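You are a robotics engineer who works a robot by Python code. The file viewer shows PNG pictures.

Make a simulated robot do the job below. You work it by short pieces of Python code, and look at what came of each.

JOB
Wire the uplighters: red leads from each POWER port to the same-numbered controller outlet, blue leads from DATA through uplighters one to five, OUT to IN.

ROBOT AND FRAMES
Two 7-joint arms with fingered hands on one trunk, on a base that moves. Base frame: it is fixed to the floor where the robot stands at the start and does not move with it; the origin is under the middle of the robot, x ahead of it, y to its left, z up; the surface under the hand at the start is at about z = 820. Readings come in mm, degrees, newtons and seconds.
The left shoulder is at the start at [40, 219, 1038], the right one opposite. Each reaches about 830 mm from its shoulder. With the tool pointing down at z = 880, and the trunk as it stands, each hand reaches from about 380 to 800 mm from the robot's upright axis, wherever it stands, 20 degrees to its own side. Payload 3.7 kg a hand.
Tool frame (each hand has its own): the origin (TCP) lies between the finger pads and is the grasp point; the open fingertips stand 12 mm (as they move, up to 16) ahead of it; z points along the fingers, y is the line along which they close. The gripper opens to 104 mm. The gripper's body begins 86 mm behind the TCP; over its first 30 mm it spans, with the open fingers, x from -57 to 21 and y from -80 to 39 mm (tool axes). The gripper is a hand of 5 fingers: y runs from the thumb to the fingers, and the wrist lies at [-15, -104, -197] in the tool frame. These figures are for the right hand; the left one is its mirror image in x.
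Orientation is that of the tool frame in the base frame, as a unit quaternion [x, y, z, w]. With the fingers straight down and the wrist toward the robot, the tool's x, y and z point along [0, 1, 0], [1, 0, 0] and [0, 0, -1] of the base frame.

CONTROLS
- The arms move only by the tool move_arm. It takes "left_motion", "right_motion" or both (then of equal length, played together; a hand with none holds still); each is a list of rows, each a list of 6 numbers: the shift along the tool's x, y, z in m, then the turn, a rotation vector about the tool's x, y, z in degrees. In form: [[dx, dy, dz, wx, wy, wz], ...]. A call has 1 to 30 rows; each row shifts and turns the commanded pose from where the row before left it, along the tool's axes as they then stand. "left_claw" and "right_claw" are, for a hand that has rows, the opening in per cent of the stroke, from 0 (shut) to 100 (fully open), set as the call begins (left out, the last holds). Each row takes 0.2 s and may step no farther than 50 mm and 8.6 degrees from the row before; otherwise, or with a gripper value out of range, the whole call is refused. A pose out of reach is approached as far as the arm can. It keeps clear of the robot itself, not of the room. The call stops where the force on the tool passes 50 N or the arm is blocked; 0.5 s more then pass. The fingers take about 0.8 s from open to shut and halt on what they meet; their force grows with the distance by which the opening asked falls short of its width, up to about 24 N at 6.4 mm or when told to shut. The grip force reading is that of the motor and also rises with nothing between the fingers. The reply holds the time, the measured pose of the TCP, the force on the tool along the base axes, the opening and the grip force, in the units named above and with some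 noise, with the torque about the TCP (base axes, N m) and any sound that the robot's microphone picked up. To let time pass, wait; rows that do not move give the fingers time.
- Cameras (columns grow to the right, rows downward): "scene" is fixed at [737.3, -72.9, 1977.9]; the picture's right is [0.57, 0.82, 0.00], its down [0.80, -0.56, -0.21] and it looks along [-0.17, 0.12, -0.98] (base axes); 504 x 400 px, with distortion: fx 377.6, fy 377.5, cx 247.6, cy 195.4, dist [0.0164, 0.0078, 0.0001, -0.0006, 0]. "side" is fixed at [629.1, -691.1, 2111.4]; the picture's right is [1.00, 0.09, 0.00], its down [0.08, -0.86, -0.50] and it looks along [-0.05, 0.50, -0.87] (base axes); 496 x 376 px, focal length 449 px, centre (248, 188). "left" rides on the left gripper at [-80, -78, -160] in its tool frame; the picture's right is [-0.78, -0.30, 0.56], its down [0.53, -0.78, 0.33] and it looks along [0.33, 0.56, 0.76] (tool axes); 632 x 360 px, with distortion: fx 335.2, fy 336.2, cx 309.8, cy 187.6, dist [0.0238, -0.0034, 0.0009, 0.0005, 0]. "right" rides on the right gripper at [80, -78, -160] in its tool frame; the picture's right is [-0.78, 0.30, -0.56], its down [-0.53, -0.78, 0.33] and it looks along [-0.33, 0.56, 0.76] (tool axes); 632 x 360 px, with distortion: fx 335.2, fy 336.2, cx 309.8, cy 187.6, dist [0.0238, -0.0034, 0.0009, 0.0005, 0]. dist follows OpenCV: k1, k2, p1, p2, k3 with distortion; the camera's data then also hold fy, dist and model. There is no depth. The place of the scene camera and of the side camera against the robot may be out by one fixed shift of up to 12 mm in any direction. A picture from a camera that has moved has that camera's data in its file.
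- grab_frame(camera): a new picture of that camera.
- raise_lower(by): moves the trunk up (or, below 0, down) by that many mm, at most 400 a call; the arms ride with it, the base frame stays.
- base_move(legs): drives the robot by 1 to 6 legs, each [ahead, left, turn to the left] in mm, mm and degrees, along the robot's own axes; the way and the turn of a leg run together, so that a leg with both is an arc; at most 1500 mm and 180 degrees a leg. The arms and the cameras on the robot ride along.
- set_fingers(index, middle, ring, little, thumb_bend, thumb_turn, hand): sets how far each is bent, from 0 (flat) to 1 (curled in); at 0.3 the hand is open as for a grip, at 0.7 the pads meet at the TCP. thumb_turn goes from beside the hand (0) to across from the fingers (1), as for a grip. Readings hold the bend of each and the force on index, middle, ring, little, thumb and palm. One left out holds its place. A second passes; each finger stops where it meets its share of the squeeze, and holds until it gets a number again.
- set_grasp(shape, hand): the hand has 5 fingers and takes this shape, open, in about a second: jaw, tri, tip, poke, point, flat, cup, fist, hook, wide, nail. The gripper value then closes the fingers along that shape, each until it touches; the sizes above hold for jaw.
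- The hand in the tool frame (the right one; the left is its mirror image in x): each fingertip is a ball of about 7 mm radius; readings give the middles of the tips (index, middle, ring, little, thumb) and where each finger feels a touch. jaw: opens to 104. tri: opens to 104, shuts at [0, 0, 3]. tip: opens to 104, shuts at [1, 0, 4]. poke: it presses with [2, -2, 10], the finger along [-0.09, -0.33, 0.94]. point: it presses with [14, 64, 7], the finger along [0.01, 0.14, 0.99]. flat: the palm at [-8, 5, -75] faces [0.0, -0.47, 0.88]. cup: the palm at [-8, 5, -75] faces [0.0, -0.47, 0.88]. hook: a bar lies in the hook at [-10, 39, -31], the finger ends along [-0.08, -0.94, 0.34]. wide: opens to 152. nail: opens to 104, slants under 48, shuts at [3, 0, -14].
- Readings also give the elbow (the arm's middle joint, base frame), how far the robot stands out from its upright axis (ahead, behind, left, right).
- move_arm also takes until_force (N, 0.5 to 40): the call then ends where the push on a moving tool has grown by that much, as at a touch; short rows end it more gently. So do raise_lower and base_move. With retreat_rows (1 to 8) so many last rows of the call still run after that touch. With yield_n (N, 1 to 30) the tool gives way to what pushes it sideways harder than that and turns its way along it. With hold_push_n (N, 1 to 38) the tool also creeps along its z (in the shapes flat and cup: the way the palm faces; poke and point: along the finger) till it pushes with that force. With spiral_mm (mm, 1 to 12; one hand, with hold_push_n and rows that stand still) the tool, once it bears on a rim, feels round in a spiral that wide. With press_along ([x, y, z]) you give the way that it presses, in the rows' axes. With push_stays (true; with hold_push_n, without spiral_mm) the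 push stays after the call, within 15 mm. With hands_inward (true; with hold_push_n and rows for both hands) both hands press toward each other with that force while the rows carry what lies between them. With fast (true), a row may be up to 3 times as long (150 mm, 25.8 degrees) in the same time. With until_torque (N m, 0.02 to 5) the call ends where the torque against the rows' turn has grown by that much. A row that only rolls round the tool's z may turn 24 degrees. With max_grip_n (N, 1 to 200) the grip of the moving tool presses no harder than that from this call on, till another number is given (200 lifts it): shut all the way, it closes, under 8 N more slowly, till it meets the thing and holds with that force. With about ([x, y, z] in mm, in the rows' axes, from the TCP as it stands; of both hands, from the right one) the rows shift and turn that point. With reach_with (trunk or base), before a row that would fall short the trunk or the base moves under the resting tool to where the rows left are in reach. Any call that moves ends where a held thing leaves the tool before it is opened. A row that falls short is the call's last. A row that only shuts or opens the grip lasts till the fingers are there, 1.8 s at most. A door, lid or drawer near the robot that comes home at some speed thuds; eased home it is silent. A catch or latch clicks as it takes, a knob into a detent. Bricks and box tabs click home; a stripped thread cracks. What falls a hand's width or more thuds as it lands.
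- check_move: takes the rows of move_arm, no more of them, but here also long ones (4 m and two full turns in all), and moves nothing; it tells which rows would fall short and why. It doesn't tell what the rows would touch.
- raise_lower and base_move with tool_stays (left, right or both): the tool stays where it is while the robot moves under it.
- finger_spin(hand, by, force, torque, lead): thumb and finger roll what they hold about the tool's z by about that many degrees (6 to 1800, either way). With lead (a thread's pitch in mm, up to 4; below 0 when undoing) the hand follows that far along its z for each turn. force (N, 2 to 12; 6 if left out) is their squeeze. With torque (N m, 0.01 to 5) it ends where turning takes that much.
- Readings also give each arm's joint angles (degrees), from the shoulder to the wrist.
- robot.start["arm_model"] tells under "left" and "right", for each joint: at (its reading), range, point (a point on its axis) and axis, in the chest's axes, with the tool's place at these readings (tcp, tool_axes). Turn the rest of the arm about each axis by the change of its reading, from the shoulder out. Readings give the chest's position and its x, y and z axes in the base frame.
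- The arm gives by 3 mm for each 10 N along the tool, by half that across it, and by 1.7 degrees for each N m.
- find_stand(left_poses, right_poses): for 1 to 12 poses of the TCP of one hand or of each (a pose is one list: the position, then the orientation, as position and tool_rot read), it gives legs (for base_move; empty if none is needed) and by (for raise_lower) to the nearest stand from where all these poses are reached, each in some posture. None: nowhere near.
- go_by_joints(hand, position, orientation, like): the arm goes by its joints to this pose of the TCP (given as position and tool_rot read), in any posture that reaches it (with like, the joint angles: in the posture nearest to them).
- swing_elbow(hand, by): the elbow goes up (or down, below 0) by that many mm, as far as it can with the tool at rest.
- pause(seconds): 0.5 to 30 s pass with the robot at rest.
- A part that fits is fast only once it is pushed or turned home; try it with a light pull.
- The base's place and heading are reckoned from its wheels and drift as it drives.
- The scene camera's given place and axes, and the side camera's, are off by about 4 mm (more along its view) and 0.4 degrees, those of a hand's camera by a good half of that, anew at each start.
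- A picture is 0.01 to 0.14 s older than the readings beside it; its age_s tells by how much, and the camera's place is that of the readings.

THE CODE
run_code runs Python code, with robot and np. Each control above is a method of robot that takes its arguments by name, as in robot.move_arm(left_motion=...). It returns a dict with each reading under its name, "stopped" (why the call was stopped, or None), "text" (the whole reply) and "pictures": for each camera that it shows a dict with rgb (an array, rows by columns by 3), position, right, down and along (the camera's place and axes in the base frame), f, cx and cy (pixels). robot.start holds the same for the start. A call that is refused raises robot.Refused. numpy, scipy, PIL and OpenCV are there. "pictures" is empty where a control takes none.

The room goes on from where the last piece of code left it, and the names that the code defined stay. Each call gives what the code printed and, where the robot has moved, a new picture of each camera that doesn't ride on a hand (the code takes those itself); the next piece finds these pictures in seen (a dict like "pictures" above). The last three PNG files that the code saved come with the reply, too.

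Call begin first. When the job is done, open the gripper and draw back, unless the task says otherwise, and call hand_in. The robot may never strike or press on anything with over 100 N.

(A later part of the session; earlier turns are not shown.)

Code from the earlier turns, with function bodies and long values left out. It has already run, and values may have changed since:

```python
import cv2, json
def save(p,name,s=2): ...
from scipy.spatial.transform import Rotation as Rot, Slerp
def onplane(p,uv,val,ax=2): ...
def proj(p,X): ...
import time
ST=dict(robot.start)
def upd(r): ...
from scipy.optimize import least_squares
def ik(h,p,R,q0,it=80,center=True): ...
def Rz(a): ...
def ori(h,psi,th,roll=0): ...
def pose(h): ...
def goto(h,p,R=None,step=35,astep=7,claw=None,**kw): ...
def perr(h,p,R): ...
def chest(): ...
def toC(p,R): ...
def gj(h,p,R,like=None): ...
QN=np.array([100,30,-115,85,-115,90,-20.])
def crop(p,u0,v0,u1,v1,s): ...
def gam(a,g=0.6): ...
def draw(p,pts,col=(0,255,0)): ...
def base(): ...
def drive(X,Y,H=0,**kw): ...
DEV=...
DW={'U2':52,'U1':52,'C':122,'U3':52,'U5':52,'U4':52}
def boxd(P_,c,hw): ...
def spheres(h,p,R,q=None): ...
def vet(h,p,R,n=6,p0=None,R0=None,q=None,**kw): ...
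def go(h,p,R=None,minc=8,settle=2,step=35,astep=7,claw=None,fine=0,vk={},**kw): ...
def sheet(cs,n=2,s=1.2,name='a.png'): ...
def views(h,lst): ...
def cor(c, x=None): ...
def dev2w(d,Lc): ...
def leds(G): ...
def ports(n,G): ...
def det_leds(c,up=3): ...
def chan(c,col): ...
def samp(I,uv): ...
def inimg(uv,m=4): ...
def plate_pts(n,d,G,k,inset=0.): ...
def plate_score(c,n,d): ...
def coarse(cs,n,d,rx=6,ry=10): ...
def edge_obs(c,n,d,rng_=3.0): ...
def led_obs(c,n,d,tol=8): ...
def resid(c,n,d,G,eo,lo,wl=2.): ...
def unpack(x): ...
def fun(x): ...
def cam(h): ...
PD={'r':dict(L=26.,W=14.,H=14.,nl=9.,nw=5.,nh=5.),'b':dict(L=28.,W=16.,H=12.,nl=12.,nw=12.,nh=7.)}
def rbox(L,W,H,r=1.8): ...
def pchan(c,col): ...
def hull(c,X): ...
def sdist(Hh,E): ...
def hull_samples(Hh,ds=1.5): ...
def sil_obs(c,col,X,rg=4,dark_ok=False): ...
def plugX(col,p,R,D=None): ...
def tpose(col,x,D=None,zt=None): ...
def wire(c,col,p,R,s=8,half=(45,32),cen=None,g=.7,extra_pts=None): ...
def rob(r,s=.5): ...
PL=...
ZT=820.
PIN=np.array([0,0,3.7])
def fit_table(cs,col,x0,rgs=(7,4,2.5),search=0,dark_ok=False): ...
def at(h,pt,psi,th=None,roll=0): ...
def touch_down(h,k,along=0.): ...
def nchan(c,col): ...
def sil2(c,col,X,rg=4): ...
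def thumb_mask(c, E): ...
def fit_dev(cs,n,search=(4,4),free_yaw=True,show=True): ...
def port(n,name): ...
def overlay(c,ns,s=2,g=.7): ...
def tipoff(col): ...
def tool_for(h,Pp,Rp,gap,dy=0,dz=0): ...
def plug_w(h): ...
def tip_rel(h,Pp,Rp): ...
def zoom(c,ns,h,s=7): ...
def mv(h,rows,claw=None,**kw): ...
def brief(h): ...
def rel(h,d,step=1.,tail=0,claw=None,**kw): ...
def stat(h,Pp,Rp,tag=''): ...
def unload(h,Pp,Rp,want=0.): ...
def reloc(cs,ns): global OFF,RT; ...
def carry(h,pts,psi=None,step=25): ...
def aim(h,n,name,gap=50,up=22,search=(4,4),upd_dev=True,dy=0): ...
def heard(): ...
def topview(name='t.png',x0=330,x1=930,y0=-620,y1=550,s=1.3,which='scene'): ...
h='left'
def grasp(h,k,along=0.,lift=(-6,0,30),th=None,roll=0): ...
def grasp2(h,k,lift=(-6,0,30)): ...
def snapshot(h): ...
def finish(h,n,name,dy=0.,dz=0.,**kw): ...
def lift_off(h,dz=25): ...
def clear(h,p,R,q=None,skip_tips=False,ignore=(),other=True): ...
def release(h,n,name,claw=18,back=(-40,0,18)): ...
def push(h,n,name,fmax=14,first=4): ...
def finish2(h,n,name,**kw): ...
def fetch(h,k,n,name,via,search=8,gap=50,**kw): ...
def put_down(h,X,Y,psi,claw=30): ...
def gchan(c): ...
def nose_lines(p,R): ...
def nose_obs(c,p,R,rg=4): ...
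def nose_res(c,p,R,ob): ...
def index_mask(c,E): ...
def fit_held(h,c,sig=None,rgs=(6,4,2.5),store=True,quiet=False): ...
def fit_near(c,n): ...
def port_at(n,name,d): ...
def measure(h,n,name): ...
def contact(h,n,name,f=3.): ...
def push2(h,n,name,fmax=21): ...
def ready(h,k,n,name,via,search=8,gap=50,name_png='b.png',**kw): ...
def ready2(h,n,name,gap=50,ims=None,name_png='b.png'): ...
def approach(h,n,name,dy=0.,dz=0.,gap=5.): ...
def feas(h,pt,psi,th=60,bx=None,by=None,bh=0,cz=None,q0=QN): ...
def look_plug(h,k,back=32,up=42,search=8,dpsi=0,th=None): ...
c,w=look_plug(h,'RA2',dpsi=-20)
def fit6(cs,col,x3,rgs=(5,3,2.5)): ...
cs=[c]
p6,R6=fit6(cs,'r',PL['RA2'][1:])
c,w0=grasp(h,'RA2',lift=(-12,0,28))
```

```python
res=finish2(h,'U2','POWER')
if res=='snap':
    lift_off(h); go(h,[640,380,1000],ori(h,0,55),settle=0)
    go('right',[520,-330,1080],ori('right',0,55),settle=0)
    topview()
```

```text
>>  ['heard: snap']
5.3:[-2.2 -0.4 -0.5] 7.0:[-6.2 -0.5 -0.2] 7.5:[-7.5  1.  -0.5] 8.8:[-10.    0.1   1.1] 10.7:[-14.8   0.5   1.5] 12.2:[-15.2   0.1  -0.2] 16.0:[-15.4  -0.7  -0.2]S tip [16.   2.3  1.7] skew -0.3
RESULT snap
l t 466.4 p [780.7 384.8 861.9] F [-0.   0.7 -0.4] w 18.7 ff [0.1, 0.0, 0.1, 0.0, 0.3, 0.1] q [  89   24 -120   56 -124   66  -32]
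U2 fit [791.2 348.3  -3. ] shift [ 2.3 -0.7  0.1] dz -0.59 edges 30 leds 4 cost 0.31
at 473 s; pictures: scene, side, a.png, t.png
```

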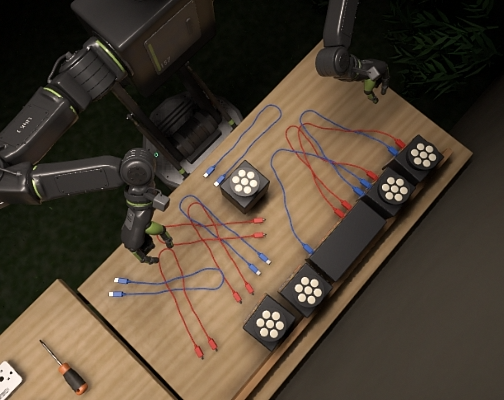

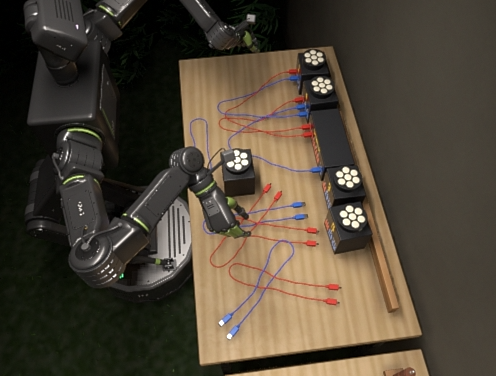

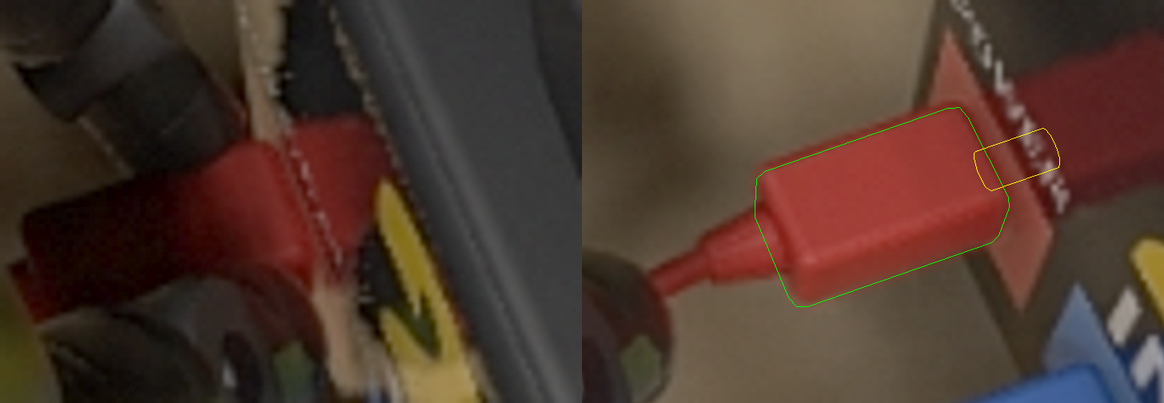

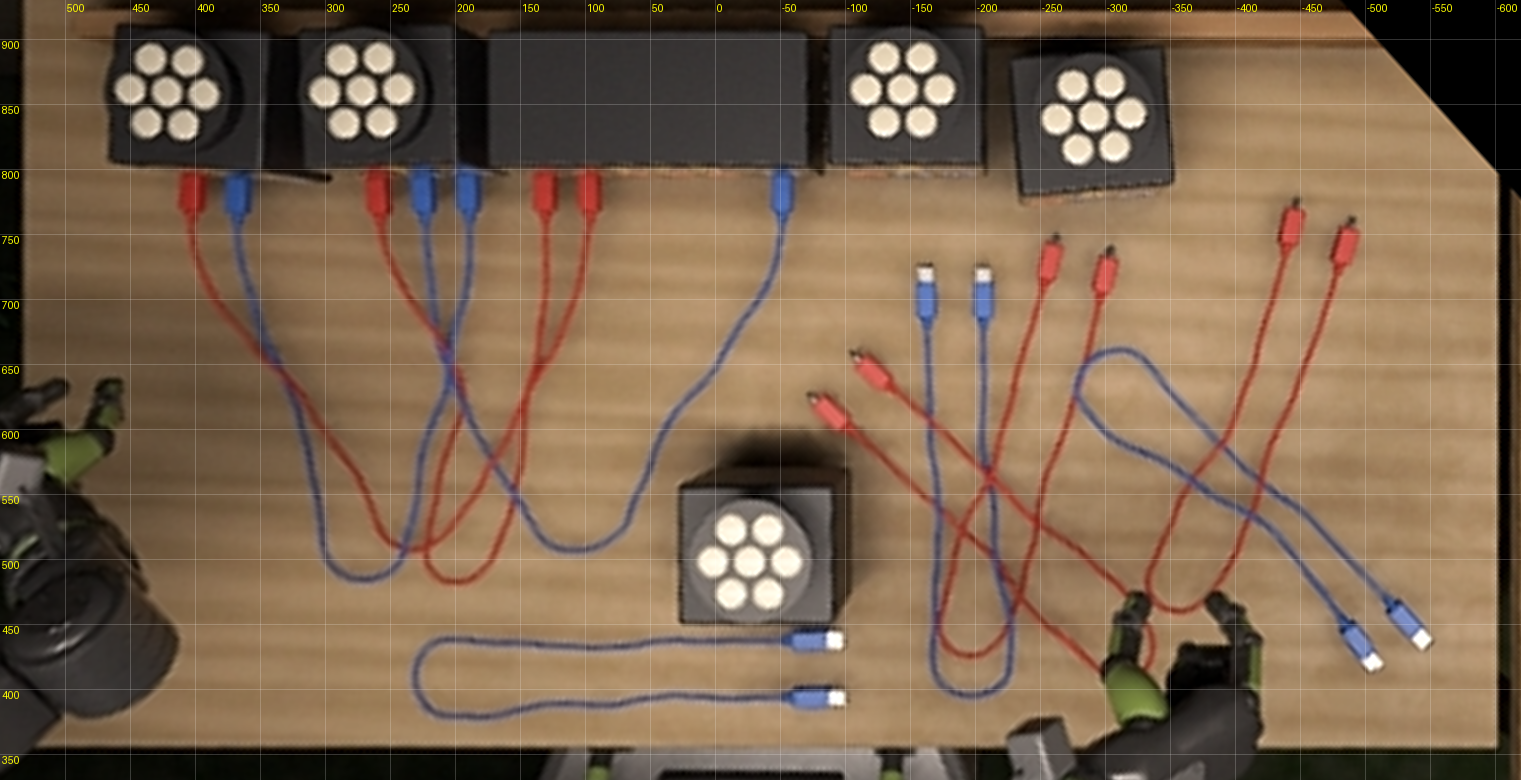

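```python
HS=np.array([[0,18,4,9],[0,-18,4,9],[3,33,-20,10],[6,32,-42,11],[0,-33,-25,11],[0,-45,-65,22],[0,-35,-95,22],[-10,10,-22,9],[-27,10,-25,9],[-44,8,-38,9]]
 +[[x,y,z,17] for x in(-41,-17,7) for y,z in((25,-70),(5,-86),(-16,-102))]+[[-15,-38,-122,36],[-15,-70,-160,40],[-15,-104,-197,52],[80,-78,-160,28],[45,-78,-165,12]],float)
def clr(h,pt,psi,th,roll=0,names=('U4',)):
    p,R=at(h,pt,psi,th,roll); Pw,r=spheres(h,p,R); out=[]
    for n in names:
        X,Y,a=DEV[n]; Lc=(Pw-[X,Y,ZT])@Rz(a); d=boxd(Lc,np.array([50,0,54]),np.array([50,DW[n],54]))
        a_=np.linalg.norm(Lc[:,:2]-[49.5,0],axis=1)-43; b_=Lc[:,2]-137
        d=np.minimum(d,np.hypot(np.maximum(a_,0),np.maximum(b_,0))+np.minimum(np.maximum(a_,b_),0))-r; out.append(d.min())
    return round(float(min(out)))
for hh in('left','right'):
    print(hh,'RC2',[clr(hh,[643,-124,829],48,th) for th in(55,60,70,80)],'RC1',[clr(hh,[614,-90,829],48,th) for th in(55,60,70,80,90,100,110)])
for psi in(40,55,70):
    print(psi,[[clr('left',[614,-90,842],psi,th,ro) for ro in(0,15,30)] for th in(50,60,75,90)])
for by in(-300,-350,-400):
    print(by,feas('left',[643,-124,829],48,60,78,by)[0],feas('left',[644,-56,829],48,60,78,by)[0],feas('left',[780,-120,855],0,60,78,by)[0],feas('left',[780,54,855],0,60,78,by)[0],feas('left',[780,-154,855],0,60,78,by)[0])
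```

```text
left RC2 [24, 24, 25, 24] RC1 [-19, -15, -17, -14, -17, -13, -3]
right RC2 [0, -1, 1, 0] RC1 [-37, -37, -30, -22, -19, -10, 2]
40 [[-23, -9, 1], [-17, -5, 4], [-19, -6, 10], [-23, -6, 14]]
55 [[-11, -1, 9], [-14, 3, 12], [-16, 2, 16], [-12, 5, 20]]
70 [[-8, 2, 10], [-7, 4, 12], [-5, 6, 15], [-5, 8, 17]]
-300 9 12 27 35 21
-350 11 14 35 34 30
-400 13 16 35 35 35
at 473 s; pictures: none, as the robot has not moved
```

```python
PL.update({'RC1':['r',614,-90,48],'RC2':['r',643,-124,48],'BD1':['b',699,-164,0],'BD2':['b',699,-208,0],'RD1':['r',729,-260,-12],'RD2':['r',719,-302,-12],'RE1':['r',756,-444,-13],'RE2':['r',742,-486,-13]})
go('left',[660,330,1030],ori('left',0,55),settle=0)
go('right',[500,-230,1130],ori('right',0,55),settle=0)
drive(72,-355)
go(h,[715,-150,935],ori(h,0,50),settle=3); c=cam(h); reloc([c],['U3','C']); save(overlay(c,['U3','C']),'b.png',.6)
go(h,[670,-150,900],ori(h,30,60),settle=0)
c,w=look_plug(h,'RC2'); 
x,n_,cost=fit_table([c],'r',PL['RC1'][1:],search=6); print(x,n_,cost)
save(gam(c['rgb'],.7),'a.png',1.6)
```

```text
drive [  74.6 -355.4   -0.9] None []
reloc [ 3.6 -4.7  0.5] [('U3', 57, 7), ('C', 69, 0)] 0.56
RC2 fit [ 645.3 -121.1   48.9] n 49 cost 0.05 shift [2.3 2.9 0.9]
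[614.6 -88.4  48.3] 65 0.06
at 483 s; pictures: scene, side, b.png, a.png
```

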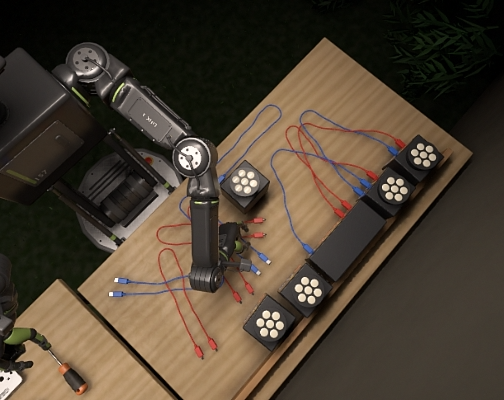

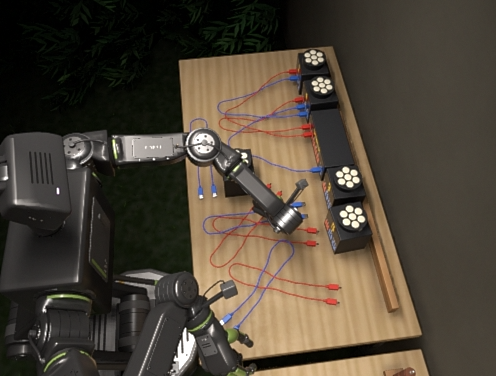

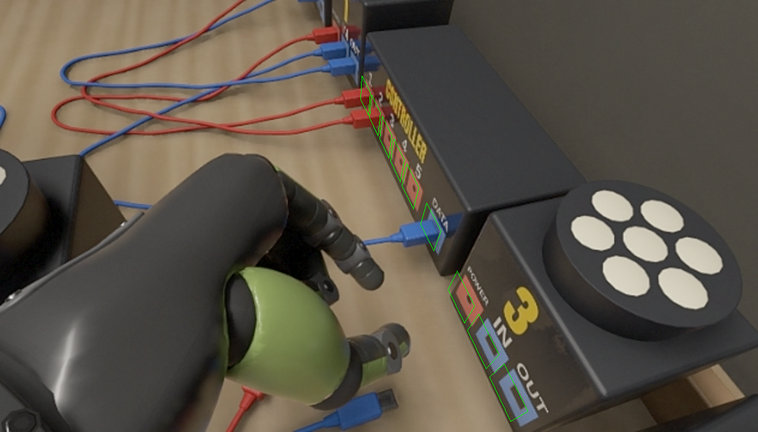

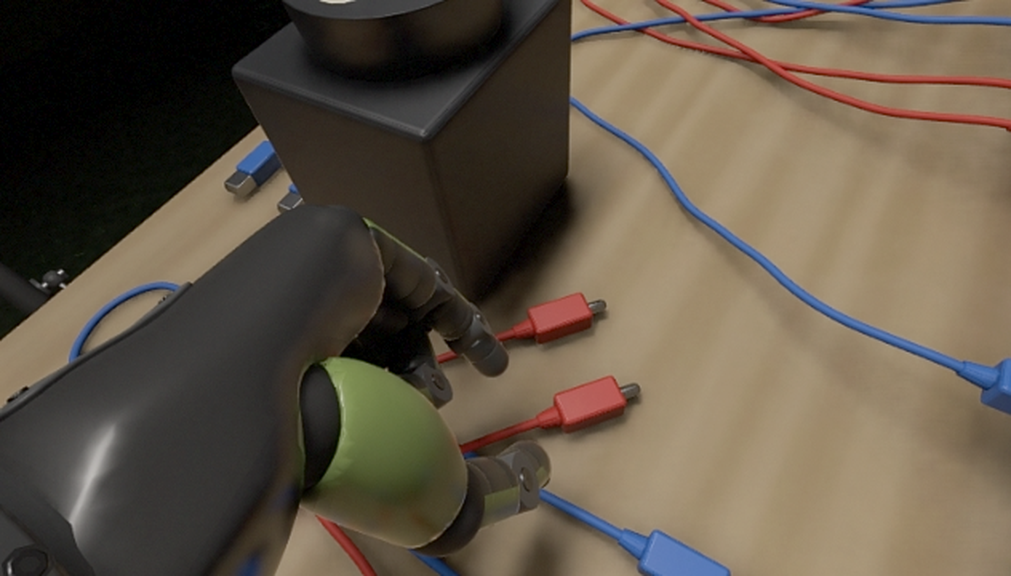

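```python
PL['RC1'][1:]=list(x)
print(onplane(c,(469/1.6,296/1.6),820.),onplane(c,(425/1.6,138/1.6),926.),onplane(c,(234/1.6,73/1.6),926.),onplane(c,(568/1.6,178/1.6),820.))
c,w0=grasp(h,'RC2')
carry(h,[(680,-120,880,20)])
ready2(h,'U3','POWER',ims=[w0])
```

```text
[565.8 -94.7 820. ] [568.6 -99.8 926. ] [ 472.6 -100.4  926. ] [573.    3.2 820. ]
  >> stopped in row 8 (force) 
touch: pinch [-0.9  1.1  9.6] [None, None, None, None, [5.1, -24.4, 11.0]]
l t 491.8 p [ 639.6 -125.6  860.8] F [-0.2  0.   0. ] w 12.0 ff [9.8, 0.0, 0.0, 0.0, 9.7, 0.0] q [  85    8 -112   51 -103  109   12]
[[-0.7, 7.6, 3.8], None, None, None, [-0.5, -7.3, 2.7]]
held fit [ 0.2  1.3  0.  -0.1  0.  -0.9] n 74 0 cost 0.021
held fit [-0.6 -0.7 -0.  -0.  -0.   1.5] n 70 0 cost 0.019
U3 fit [ 794.5 -156.2   -0.5] shift [-0.2 -1.8 -0.6] dz -0.21 edges 51 leds 1 cost 0.1
  seen: tip [-11.4   0.3   1.3] ang [ 0.1 -0.1  0.6] dev shift [1.3 1.7] 49
  seen: tip [-7.3  0.   0.7] ang [ 0.1 -0.  -0. ] dev shift [0.1 0.3] 49
  >> stopped in row 12 (force) 
first tip [0.8 1.  1.1] F [-1.8  1.   0.1] ff [15.2, 0.0, 0.0, 0.0, 13.7, 0.0] w 11.1
  seen: tip [1.6 0.5 1.1] ang [ 0.1 -0.1 -0.9] dev shift [1.3 1. ] 45
at 501 s; pictures: scene, side, b.png
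```

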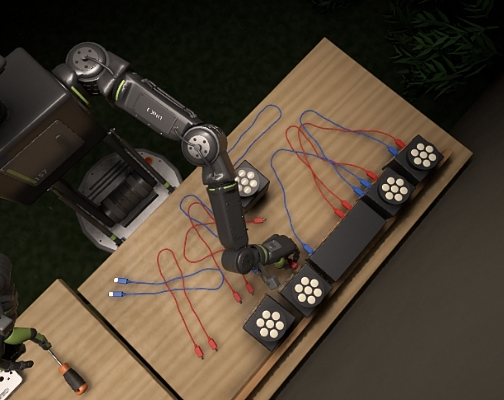

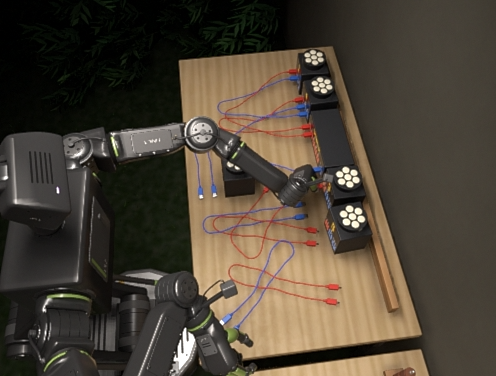

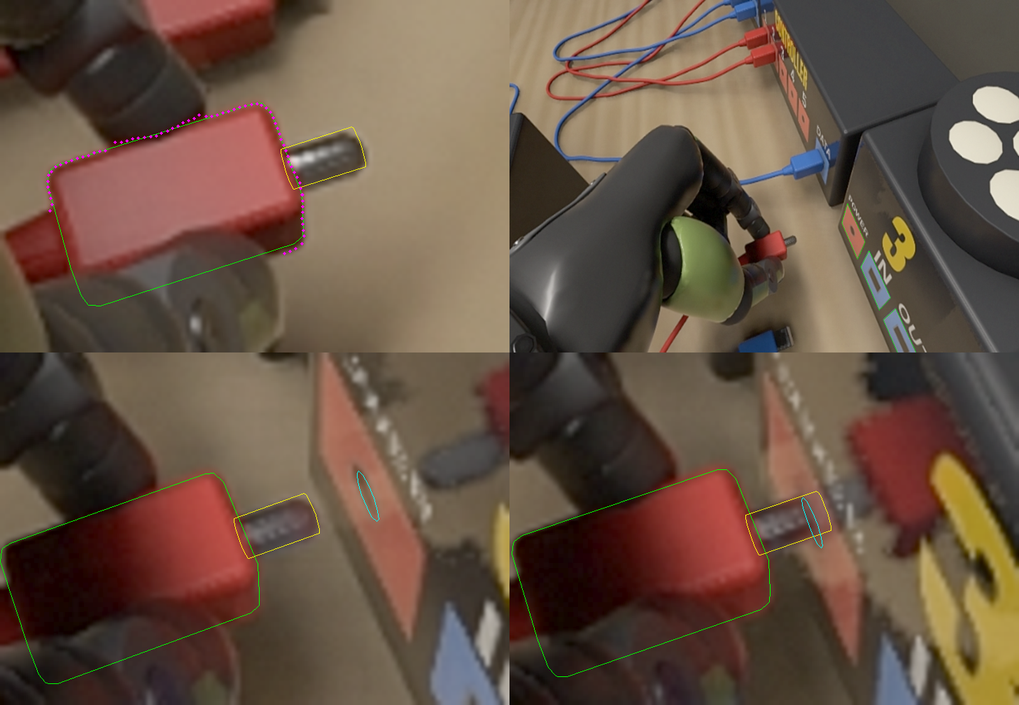

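```python
res=finish2(h,'U3','POWER')
if res=='snap':
    lift_off(h); go(h,[660,-135,905],ori(h,35,60),settle=3); c=cam(h)
    x,n_,cost=fit_table([c],'r',PL['RC1'][1:],search=10); print(x,n_,cost); save(wire(c,'r',*tpose('r',x),4,(110,80)),'b.png',1)
```

```text
>>  ['heard: snap']
4.1:[-3.9  3.   0.4] 6.4:[-6.3  1.9  1.5] 6.8:[-9.1  1.5  0.3] 10.7:[-8.5  0.3  1.3]S tip [10.7  0.7  0.6] skew -1.0
RESULT snap
l t 510.6 p [ 778.5 -120.   861.2] F [-0.   0.8  0.8] w 18.3 ff [0.0, 0.0, 0.0, 0.1, 0.0, 0.1] q [  87   12 -118   47 -120   73  -30]
U3 fit [ 794.5 -153.3   -0.3] shift [0.1 2.9 0.2] dz -0.1 edges 42 leds 4 cost 0.03
Traceback (most recent call last):
  File "code62", line 5, in <module>
    x,n_,cost=fit_table([c],'r',PL['RC1'][1:],search=10); print(x,n_,cost); save(wire(c,'r',*tpose('r',x),4,(110,80)),'b.png',1)
              ~~~~~~~~~^^^^^^^^^^^^^^^^^^^^^^^^^^^^^^^^^
  File "code20", line 20, in fit_table
    sol=least_squares(f,x,max_nfev=15); x=sol.x
  File "code20", line 19, in <lambda>
    f=lambda x:np.concatenate([rob(sdist(hull(c,plugX(col,*tpose(col,x))),E),.8) for c,E in ob])
                                         ~~~~^^^^^^^^^^^^^^^^^^^^^^^^^^^^
  File "code18", line 13, in hull
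    uv=proj(c,X); return uv[ConvexHull(uv).vertices]
                            ~~~~~~~~~~^^^^
scipy.spatial._qhull.QhullError: QH6421 qhull internal error (qh_maxsimplex): qh.MAXwidth required for qh_maxsimplex.  Used to estimate determinate

While executing:  | qhull i Qt
Options selected for Qhull 2020.2.r 2020/08/31:
  run-id 814666202  incidence  Qtriangulate  _pre-merge  _zero-centrum
  _max-width  0  Error-roundoff 8.6e-12  _one-merge 4.3e-11
  _near-inside 2.1e-10  Visible-distance 1.7e-11  U-max-coplanar 1.7e-11
  Width-outside 3.4e-11  _wide-facet 1e-10  _maxoutside 5.1e-11

A Qhull internal error has occurred.  Please send the input and output to
qhull_bug@qhull.org. If you can duplicate the error with logging ('T4z'), please
include the log file.
at 516 s; pictures: scene, side, a.png
```

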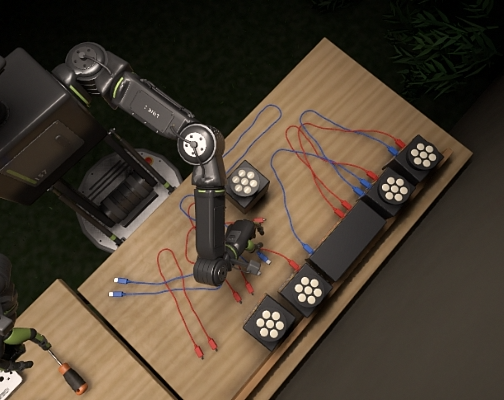

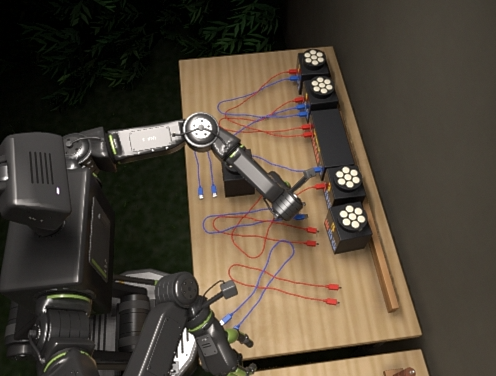

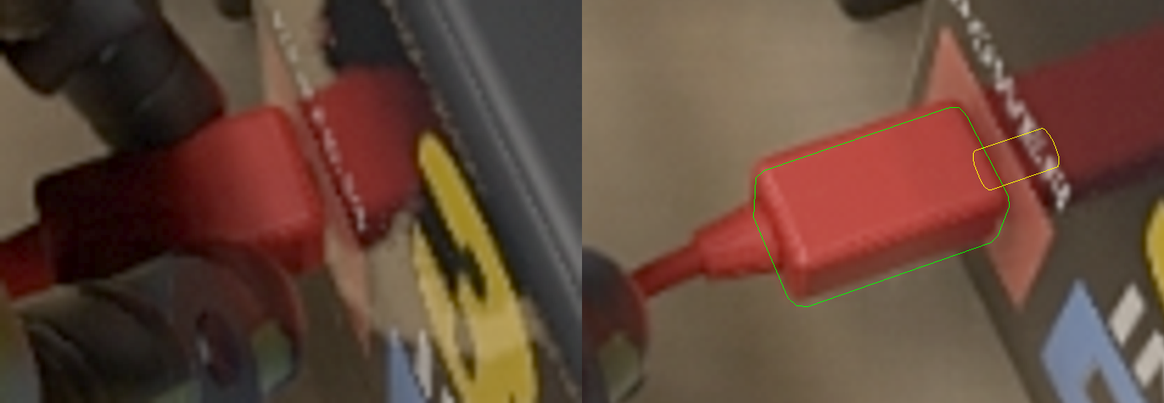

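```python
def fit_table(cs,col,x0,rgs=(7,4,2.5),search=0,dark_ok=False):
    x=np.array(x0,float)
    if search:
        best=(-1e9,None); g=np.array([[a,b,6.5] for a in(-11,-5,0,5,11) for b in(-5,0,5)],float)
        o=np.array([[a,b,0] for a in(-10,0,10) for b in(-15,15)]+[[19,-5,0],[19,5,0],[19,0,0],[-20,-10,0],[-20,10,0]],float)
        dd=np.array([[a,b,0] for a in np.arange(-search,search+.1,2) for b in np.arange(-search,search+.1,2)])
        for da in(-24,-16,-8,0,8,16,24):
            p,R=tpose(col,x+[0,0,da]); s=0
            for c in cs:
                I=np.clip(pchan(c,col),0,45); s=s+samp(I,proj(c,p+dd[:,None]+(g@R.T)[None])).sum(1)-samp(I,proj(c,p+dd[:,None]+(o@R.T)[None])).sum(1)
            if s.max()>best[0]: best=(s.max(),x+dd[s.argmax()]+[0,0,da])
        x=best[1]
    for rg in rgs:
        ob=[(c,sil_obs(c,col,plugX(col,*tpose(col,x)),rg,dark_ok)) for c in cs]; ob=[o for o in ob if len(o[1])>15]
        if not ob: raise RuntimeError('plug not seen')
        x1=x.copy()
        f=lambda x:np.concatenate([rob(sdist(hull(c,plugX(col,*tpose(col,x))),E),.8) for c,E in ob]+[(x-x1)/[8,8,15]])
        sol=least_squares(f,x,max_nfev=15,bounds=(x-20,x+20)); x=sol.x
    return x,sum(len(o[1]) for o in ob),round(sol.cost/len(sol.fun),2)
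go(h,*at(h,[630,-150,862],48),settle=3,claw=0); c=cam(h)
x,n_,cost=fit_table([c],'r',PL['RC1'][1:],search=10); print(x,n_,cost,ST['left_fingertips']); PL['RC1'][1:]=list(x); w=wire(c,'r',*tpose('r',x),4,(110,80))
R=ori(h,52,62,30); tt=np.array(ST['left_fingertips'][4]); P0=np.r_[x[:2],ZT+13]+3*(Rz(x[2])@[1,0,0])
go(h,P0+[8,-8,30]-R@tt,R,settle=0,minc=4)
go(h,P0+[0,0,16]-R@tt,R,settle=3,minc=3,step=10); c=cam(h)
save(np.hstack([w,wire(c,'r',*tpose('r',x),4,(110,80))]),'a.png',.9); brief(h)
```

```text
[616.3 -87.7  48.6] 66 0.04 [[-1.0, 6.5, 4.1], [8.0, -4.0, -47.9], [25.0, -7.6, -56.0], [36.1, -7.8, -63.6], [0.0, -3.9, 2.9]]
Traceback (most recent call last):
  File "code63", line 24, in <module>
    go(h,P0+[8,-8,30]-R@tt,R,settle=0,minc=4)
    ~~^^^^^^^^^^^^^^^^^^^^^^^^^^^^^^^^^^^^^^^
  File "code11", line 50, in go
    if w[0]<minc or E>3: raise RuntimeError(f'vet failed {w} ikerr {E} margin {MG} q {q}')
                         ^^^^^^^^^^^^^^^^^^^^^^^^^^^^^^^^^^^^^^^^^^^^^^^^^^^^^^^^^^^^^^^^^
RuntimeError: vet failed (19.6, 'U4', 2) ikerr 25.9 margin 0 q [  72.5  -13.1 -120.1    2.  -115.7  114.9  -26.7]
at 517 s; pictures: scene, side
```

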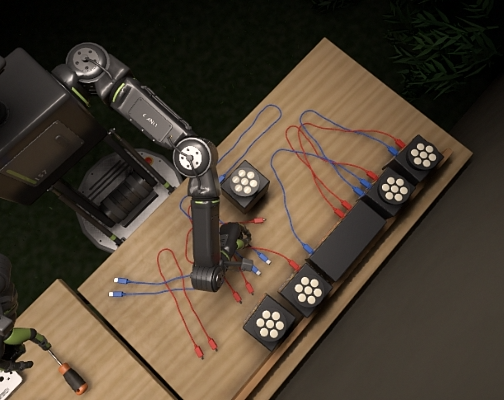

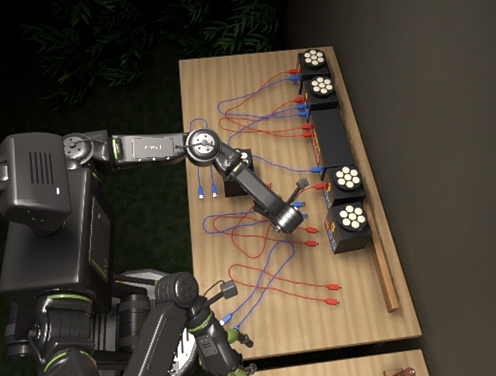

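```python
DEV['U4']=[471.5,-49.,0.]
out=[]; ax=Rz(x[2])@[1,0,0]
for psi in(20,30,40,50):
  for th in(45,55,65,78):
    for ro in(10,20,30,40):
        R=ori(h,psi,th,ro); p=P0+[0,0,9]-R@tt
        cl=clear(h,p,R,None,skip_tips=True)
        if cl[0]<3: continue
        mg=[]
        for pp in(p,p+35*ax):
            q,e,ea,m=ik(h,*toC(pp,R),ST[h+'_joint angles'],30); mg.append(m if e<1 and ea<.5 else -1)
        out.append((min(min(mg),cl[0]),psi,th,ro,cl,np.round(mg)))
for o in sorted(out,key=lambda o:-o[0])[:6]: print(o)
```

```text
(-1, 30, 65, 40, (4.4, 'U4', 9), array([-1.,  2.]))
(-1, 30, 78, 40, (10.1, 'U4', 9), array([-1, -1]))
(-1, 40, 55, 40, (5.0, 'U4', 8), array([-1, -1]))
(-1, 40, 65, 30, (4.1, 'U4', 13), array([-1, -1]))
(-1, 40, 65, 40, (9.5, 'U4', 8), array([-1, -1]))
(-1, 40, 78, 30, (7.4, 'U4', 10), array([-1, -1]))
at 517 s; pictures: none, as the robot has not moved
```

```python
out=[]; t0=time.time(); c_,C_=chest()
for hh in('left','right'):
  for psi in range(-120,121,20):
    for th in(45,60,75,90,105):
      for ro in(-40,-25,-10,0,10,25,40):
        R=ori(hh,psi,th,ro); p=P0+[0,0,9]-R@PIN
        Pw,r=spheres(hh,p,R)
        if (Pw[2:,2]-r[2:]).min()<ZT+14: continue
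        cl=clr(hh,P0+[0,0,9],psi,th,ro)
        if cl<9: continue
        for by in((-355,-200) if hh=='left' else (0,150)):
            mg=[]
            for pp in(p,p+35*ax):
                q,e,ea,m=ik(hh,pp-[77,by,c_[2]],R,QN,35); mg.append(m if e<1 and ea<.5 else -1)
                if mg[-1]<3: break
            if min(mg)>3: out.append((min(min(mg),cl),hh,by,psi,th,ro,cl,np.round(mg)))
print(time.time()-t0)
for hh in('left','right'):
    for o in sorted([o for o in out if o[1]==hh],key=lambda o:-o[0])[:7]: print(o)
print([o for o in sorted(out,key=lambda o:-o[0]) if o[2]==-355][:5])
```

```text
6.5481696128845215
(27, 'left', -355, -40, 105, -25, 27, array([30., 31.]))
(np.float64(26.881341897284273), 'left', -200, -40, 105, -25, 27, array([27., 27.]))
(23, 'left', -355, -60, 105, -25, 23, array([34., 36.]))
(23, 'left', -200, -60, 105, -25, 23, array([31., 32.]))
(22, 'left', -355, -40, 105, -10, 22, array([29., 31.]))
(22, 'left', -200, -40, 105, -10, 22, array([25., 26.]))
(19, 'left', -355, -40, 105, 0, 19, array([26., 29.]))
(27, 'right', 150, 40, 105, 25, 27, array([29., 29.]))
(np.float64(24.943236191019793), 'right', 150, 20, 105, 25, 25, array([26., 25.]))
(23, 'right', 0, 60, 105, 25, 23, array([30., 24.]))
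(23, 'right', 150, 60, 105, 25, 23, array([33., 33.]))
(np.float64(21.860741126399788), 'right', 0, 40, 105, 25, 27, array([26., 22.]))
(np.float64(20.889967374492134), 'right', 0, 20, 105, 25, 25, array([23., 21.]))
(20, 'right', 0, 120, 45, -25, 20, array([21., 21.]))
[(27, 'left', -355, -40, 105, -25, 27, array([30., 31.])), (23, 'left', -355, -60, 105, -25, 23, array([34., 36.])), (22, 'left', -355, -40, 105, -10, 22, array([29., 31.])), (19, 'left', -355, -40, 105, 0, 19, array([26., 29.])), (18, 'left', -355, -20, 105, -25, 18, array([26., 27.]))]
at 517 s; pictures: none, as the robot has not moved
```

```python
go(h,[690,-130,900],ori(h,10,70),settle=0)
R=ori(h,-41,103,0); ft=np.array(ST['left_fingertips']); tt=(ft[0]+ft[4])/2; P0=np.r_[x[:2],ZT+13]
go(h,P0+[35,0,45]-R@tt,R,settle=0,minc=6)
go(h,P0+[0,0,17]-R@tt,R,settle=3,minc=6,step=12)
c=cam(h); w0=wire(c,'r',*tpose('r',x),4,(100,70))
r=rel(h,[0,0,-11],until_force=2.0); brief(h); print(ST.get('left_touch'),pose(h)[0]+pose(h)[1]@tt-P0)
c=cam(h); save(np.hstack([w0,wire(c,'r',*tpose('r',x),4,(100,70))]),'a.png',.9)
```

```text
>> stopped in row 9 (force) 
l t 525.4 p [616.9 -90.2 846.5] F [ 0.3 -0.3  1.1] w 0.4 ff [0.0, 0.1, 0.0, 0.1, 0.0, 0.0] q [  96   29 -122   86 -115   84  -71]
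[[-1.9, 7.2, 3.0], None, None, None, [-1.8, -7.9, 3.1]] [-0.3 -1.8 10.7]
at 525 s; pictures: scene, side, a.png
```

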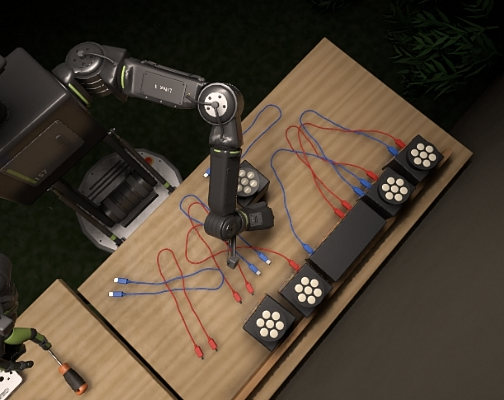

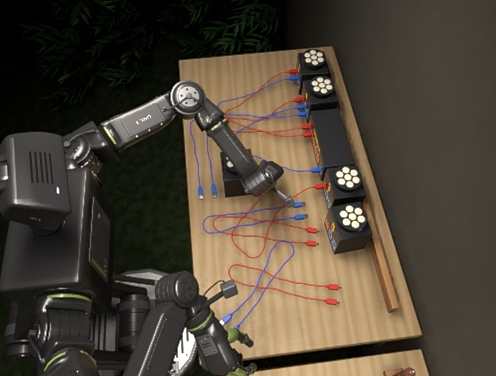

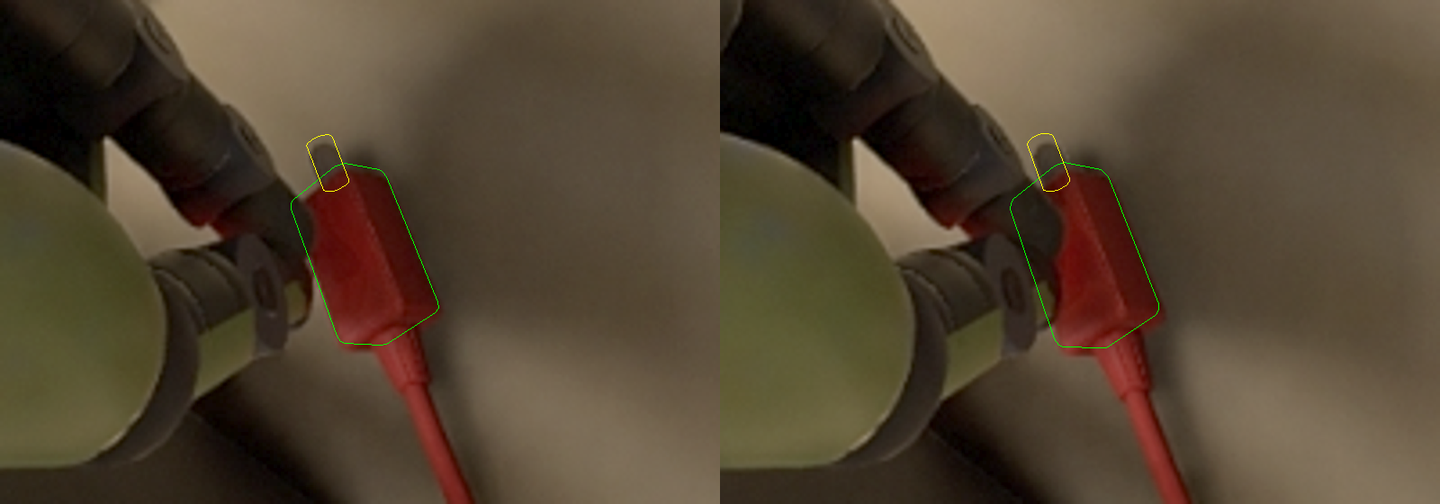

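```python
rel(h,[0,0,-1.0],tail=2); brief(h)
for i in range(3):
    rel(h,Rz(38)@[17,0,0],step=4,tail=1); brief(h)
c=cam(h); save(wire(c,'r',*tpose('r',x+np.r_[(Rz(38)@[51,0,0])[:2],0]),4,(100,70)),'a.png',.9)
```

```text
l t 526.2 p [616.6 -90.6 846.5] F [-0.2  0.1  2.7] w 0.4 ff [0.0, 0.0, 0.0, 0.1, 0.0, 0.1] q [  96   29 -122   86 -115   84  -71]
l t 527.9 p [629.1 -79.2 844.3] F [ 0.3 -0.5 -0.5] w 0.4 ff [0.0, 0.1, 0.1, 0.0, 0.0, 0.0] q [  96   29 -122   82 -115   82  -74]
l t 529.2 p [641.  -68.8 842.6] F [ 0.8 -0.8  0.6] w 0.4 ff [0.0, 0.0, 0.1, 0.0, 0.0, 0.1] q [  95   29 -122   79 -115   81  -76]
l t 530.8 p [656.1 -58.6 843.7] F [-0.1  0.2 -0.8] w 0.4 ff [0.0, 0.0, 0.0, 0.1, 0.1, 0.0] q [  95   29 -122   75 -115   79  -80]
at 531 s; pictures: scene, side, a.png
```

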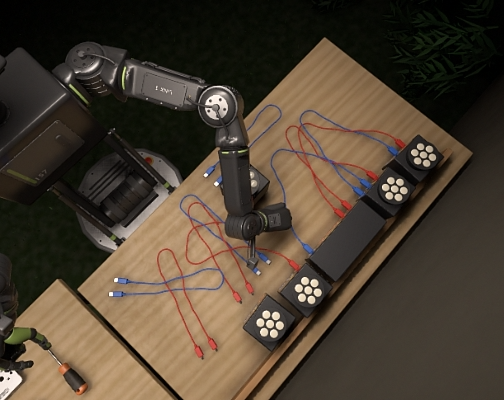

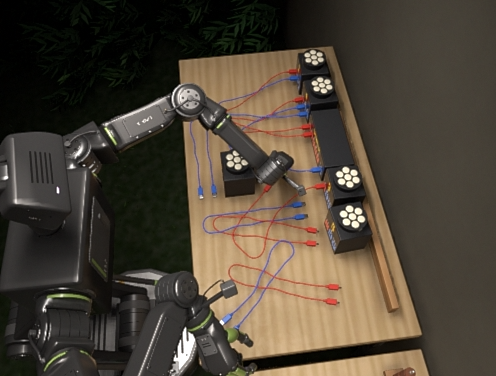

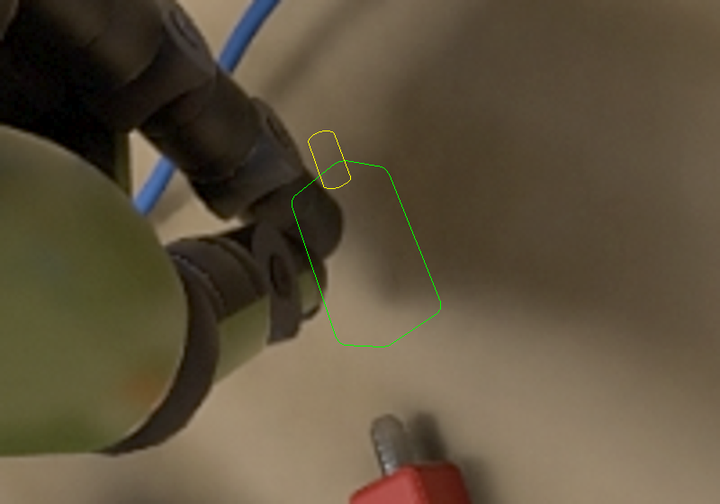

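```python
go(h,pose(h)[0]+[10,0,35],settle=2)
def lamps(show=True):
    out={}
    for nm in('scene','side'):
        c=cam(nm); a=cv2.resize(c['rgb'],None,fx=4,fy=4,interpolation=cv2.INTER_CUBIC); m=(a.min(2)>185).astype(np.uint8); n_,lab,st_,cen=cv2.connectedComponentsWithStats(m)
        Wp=onplane(c,(cen[1:]+.5)/4-.5,956.); Wp=Wp[st_[1:,4]>200]; off=[-1.4,-.2,0] if nm=='scene' else [3.8,2.5,0]
        for n in DEV:
            if n=='C': continue
            k=np.linalg.norm(Wp-dev2w(DEV[n],[49.4,0,956]),axis=1)<50
            if k.sum()==7:
                m_=Wp[k].mean(0); v=Wp[k]-m_; v=v[np.argsort(np.linalg.norm(v,axis=1))[1:]]
                yaw=np.degrees(np.angle(np.sum(np.exp(6j*(np.arctan2(v[:,1],v[:,0])-np.pi/2)))))/6
                out[nm,n]=np.r_[(m_-off-Rz(yaw)@[49.4,0,0])[:2],yaw]
    if show: print(out)
    return out
lamps()
go(h,*at(h,[640,-135,880],30,62),settle=3); c=cam(h)
x,n_,cost=fit_table([c],'r',PL['RC1'][1:],search=10); print(x,n_,cost); save(gam(c['rgb'],.7),'a.png',1.5)
```

```text
{('scene', 'U3'): array([ 794.8, -154.3,    0. ]), ('scene', 'U5'): array([ 776.9, -288. ,    4.2]), ('side', 'U1'): array([795.1, 215.1,   2. ]), ('side', 'U3'): array([ 795. , -154.3,   -0.2]), ('side', 'U5'): array([ 776.7, -289.6,    4.6]), ('side', 'U4'): array([471.2, -49.7,   0.2])}
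Traceback (most recent call last):
  File "code68", line 18, in <module>
    go(h,*at(h,[640,-135,880],30,62),settle=3); c=cam(h)
    ~~^^^^^^^^^^^^^^^^^^^^^^^^^^^^^^^^^^^^^^^^
  File "code11", line 50, in go
    if w[0]<minc or E>3: raise RuntimeError(f'vet failed {w} ikerr {E} margin {MG} q {q}')
                         ^^^^^^^^^^^^^^^^^^^^^^^^^^^^^^^^^^^^^^^^^^^^^^^^^^^^^^^^^^^^^^^^^
RuntimeError: vet failed (0.2, 'U4', 10) ikerr 0.0 margin 14 q [  94.6   13.3 -120.8   70.7 -101.1  100.8    7.1]
at 532 s; pictures: scene, side
```

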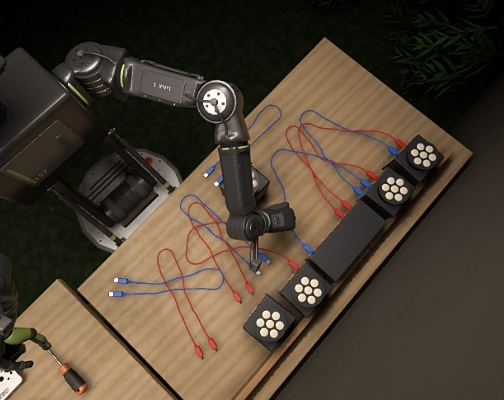

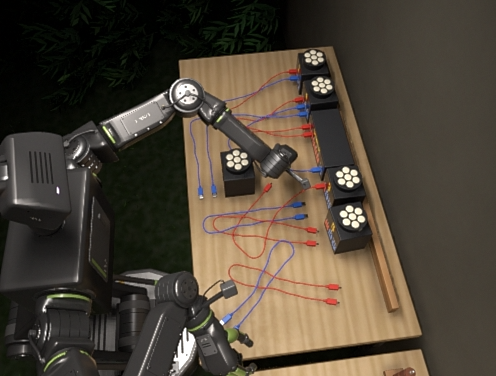

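```python
x=np.array(PL['RC1'][1:]); lf=Rz(x[2])@[0,1,0]; ax=Rz(x[2])@[1,0,0]
Q=np.r_[x[:2],ZT]+19*lf+2*ax
for th in(103,110,116):
    R=ori(h,-41,th); p=Q+[0,0,11]-R@tt; print(th,clear(h,p,R,None,True),clr(h,Q+[0,0,11],-41,th),ik(h,*toC(p,R),ST[h+'_joint angles'],30)[1:])
R=ori(h,-41,112)
go(h,Q+[6,0,42]-R@tt,R,settle=0,minc=6)
go(h,Q+[0,0,26]-R@tt,R,settle=2,minc=6,step=10); c=cam(h); w0=wire(c,'r',*tpose('r',x),4,(100,70))
r=rel(h,[0,0,-19],step=1.5,until_force=2.2); brief(h); print(pose(h)[0]+pose(h)[1]@tt-Q,ST.get('left_touch'))
c=cam(h); save(np.hstack([w0,wire(c,'r',*tpose('r',x),4,(100,70))]),'a.png',.9)
```

```text
103 (-1.9, 'U4', 19) -2 (np.float64(2.1268859807002749e-13), np.float64(5.832843592142099e-14), np.float64(26.939812470201517))
110 (6.6, 'U4', 5) 6 (np.float64(5.481780795544725e-13), np.float64(5.73541893352126e-14), np.float64(23.868456037751898))
116 (9.2, 'U4', 4) 9 (np.float64(1.7053025658242404e-13), np.float64(2.33762868178175e-14), np.float64(21.2513162675574))
  >> stopped in row 13 (force) 
l t 536.7 p [604.9 -74.3 833.4] F [-0.5 -0.1  1.7] w 0.4 ff [0.0, 0.0, 0.0, 0.0, 0.0, 0.1] q [  94   26 -124   80 -112   88  -78]
[ 0.3  0.3 10.8] [[-1.9, 7.2, 3.0], None, None, None, [-1.8, -7.9, 3.1]]
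at 537 s; pictures: scene, side, a.png
```

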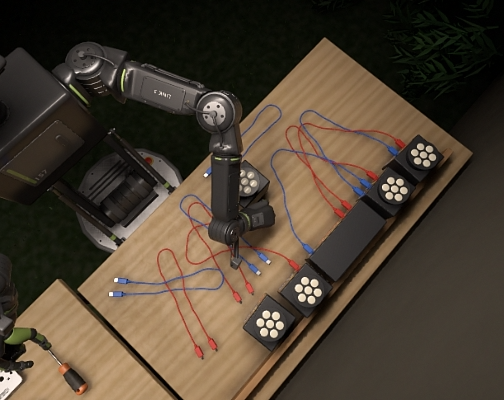

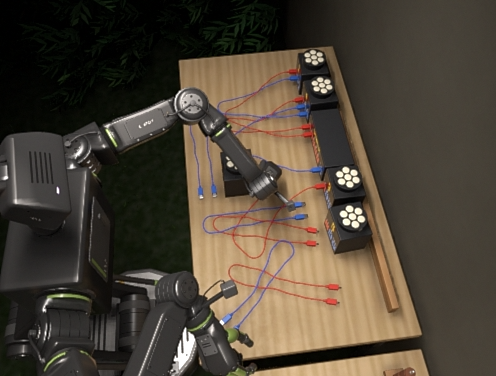

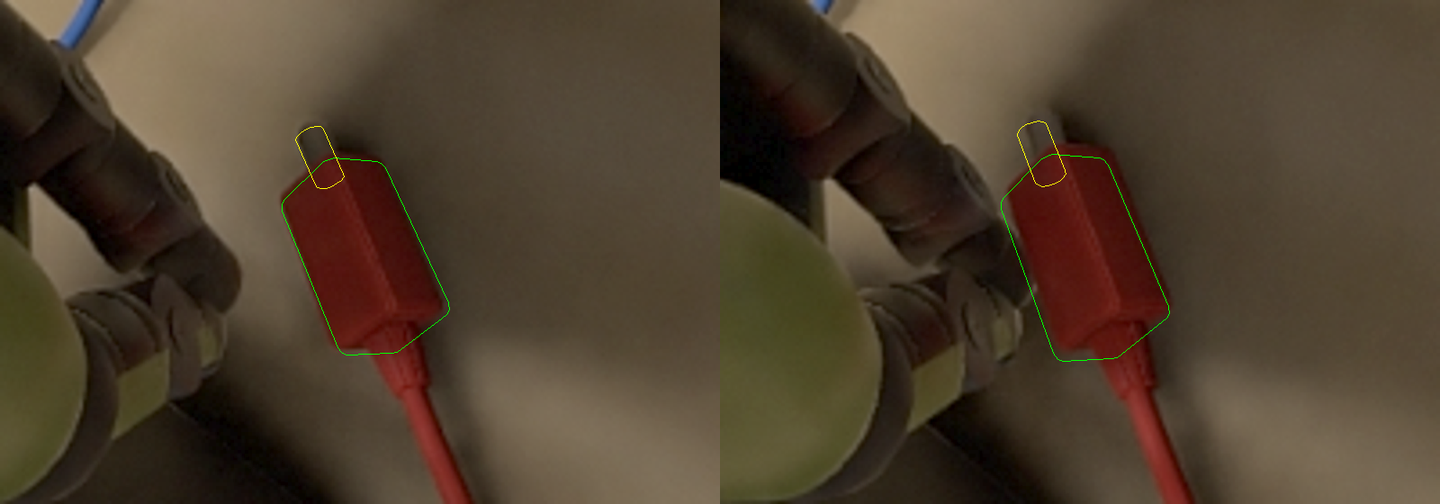

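```python
rel(h,[0,0,1.2],tail=1)
rel(h,Rz(-33)@[34,0,0],step=3,until_force=4,tail=1); brief(h)
c=cam(h); x1=x+np.r_[(Rz(-33)@[30,0,0])[:2],0]; w0=wire(c,'r',*tpose('r',x1),4,(100,70))
rel(h,Rz(-33)@[-3,0,30],step=8)
go(h,[690,-135,895],ori(h,20,70),settle=0)
PL['RC1'][1:]=list(x1); c,w=look_plug(h,'RC1',search=12,back=22)
save(np.hstack([w0[:480],w]),'a.png',.9); print(clr(h,np.r_[PL['RC1'][1:3],829],PL['RC1'][3],60))
```

```text
l t 540.3 p [634.  -93.4 833. ] F [-0.4  2.   0.6] w 0.4 ff [0.0, 0.0, 0.1, 0.0, 0.1, 0.0] q [  92   21 -122   70 -111   87  -82]
RC1 fit [ 632.4 -107.8   24.6] n 70 cost 0.1 shift [ -9.2  -3.8 -23.9]
-12
at 546 s; pictures: scene, side, a.png
```

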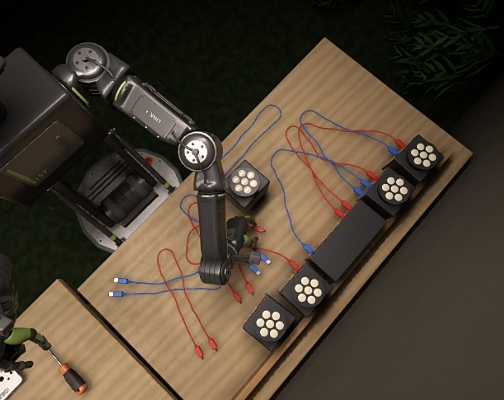

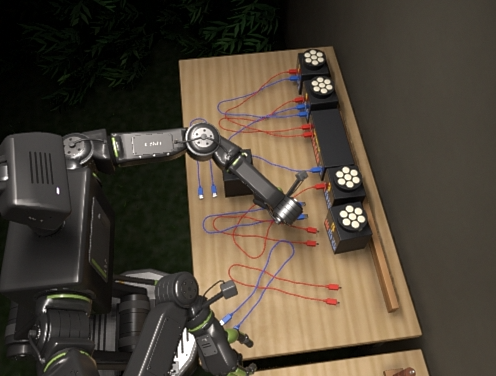

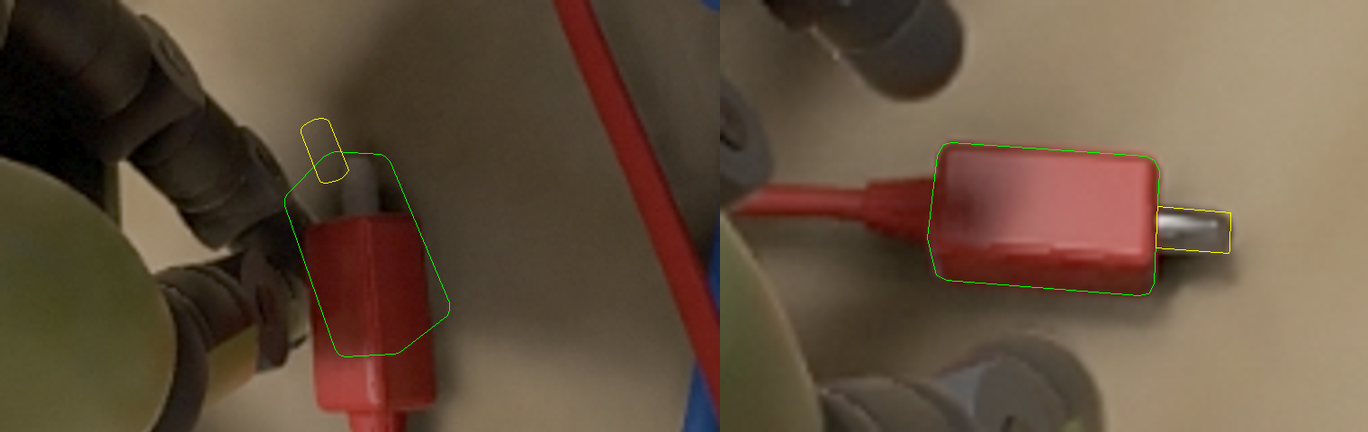

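```python
col,X,Y,a=PL['RC1']
for psi in(a,a+8,a+15):
    print(round(psi),[[clr(h,np.array([X,Y,829])+al*(Rz(a)@[1,0,0]),psi,th) for al in(0,5)] for th in(60,70,80,90,100)])
```

```text
25 [[-12, -9], [-8, -10], [-12, -10], [-4, 1], [8, 13]]
33 [[-5, -4], [-3, -1], [-4, -4], [-3, 1], [7, 12]]
40 [[2, 2], [1, 3], [3, 2], [1, 3], [7, 11]]
at 546 s; pictures: none, as the robot has not moved
```

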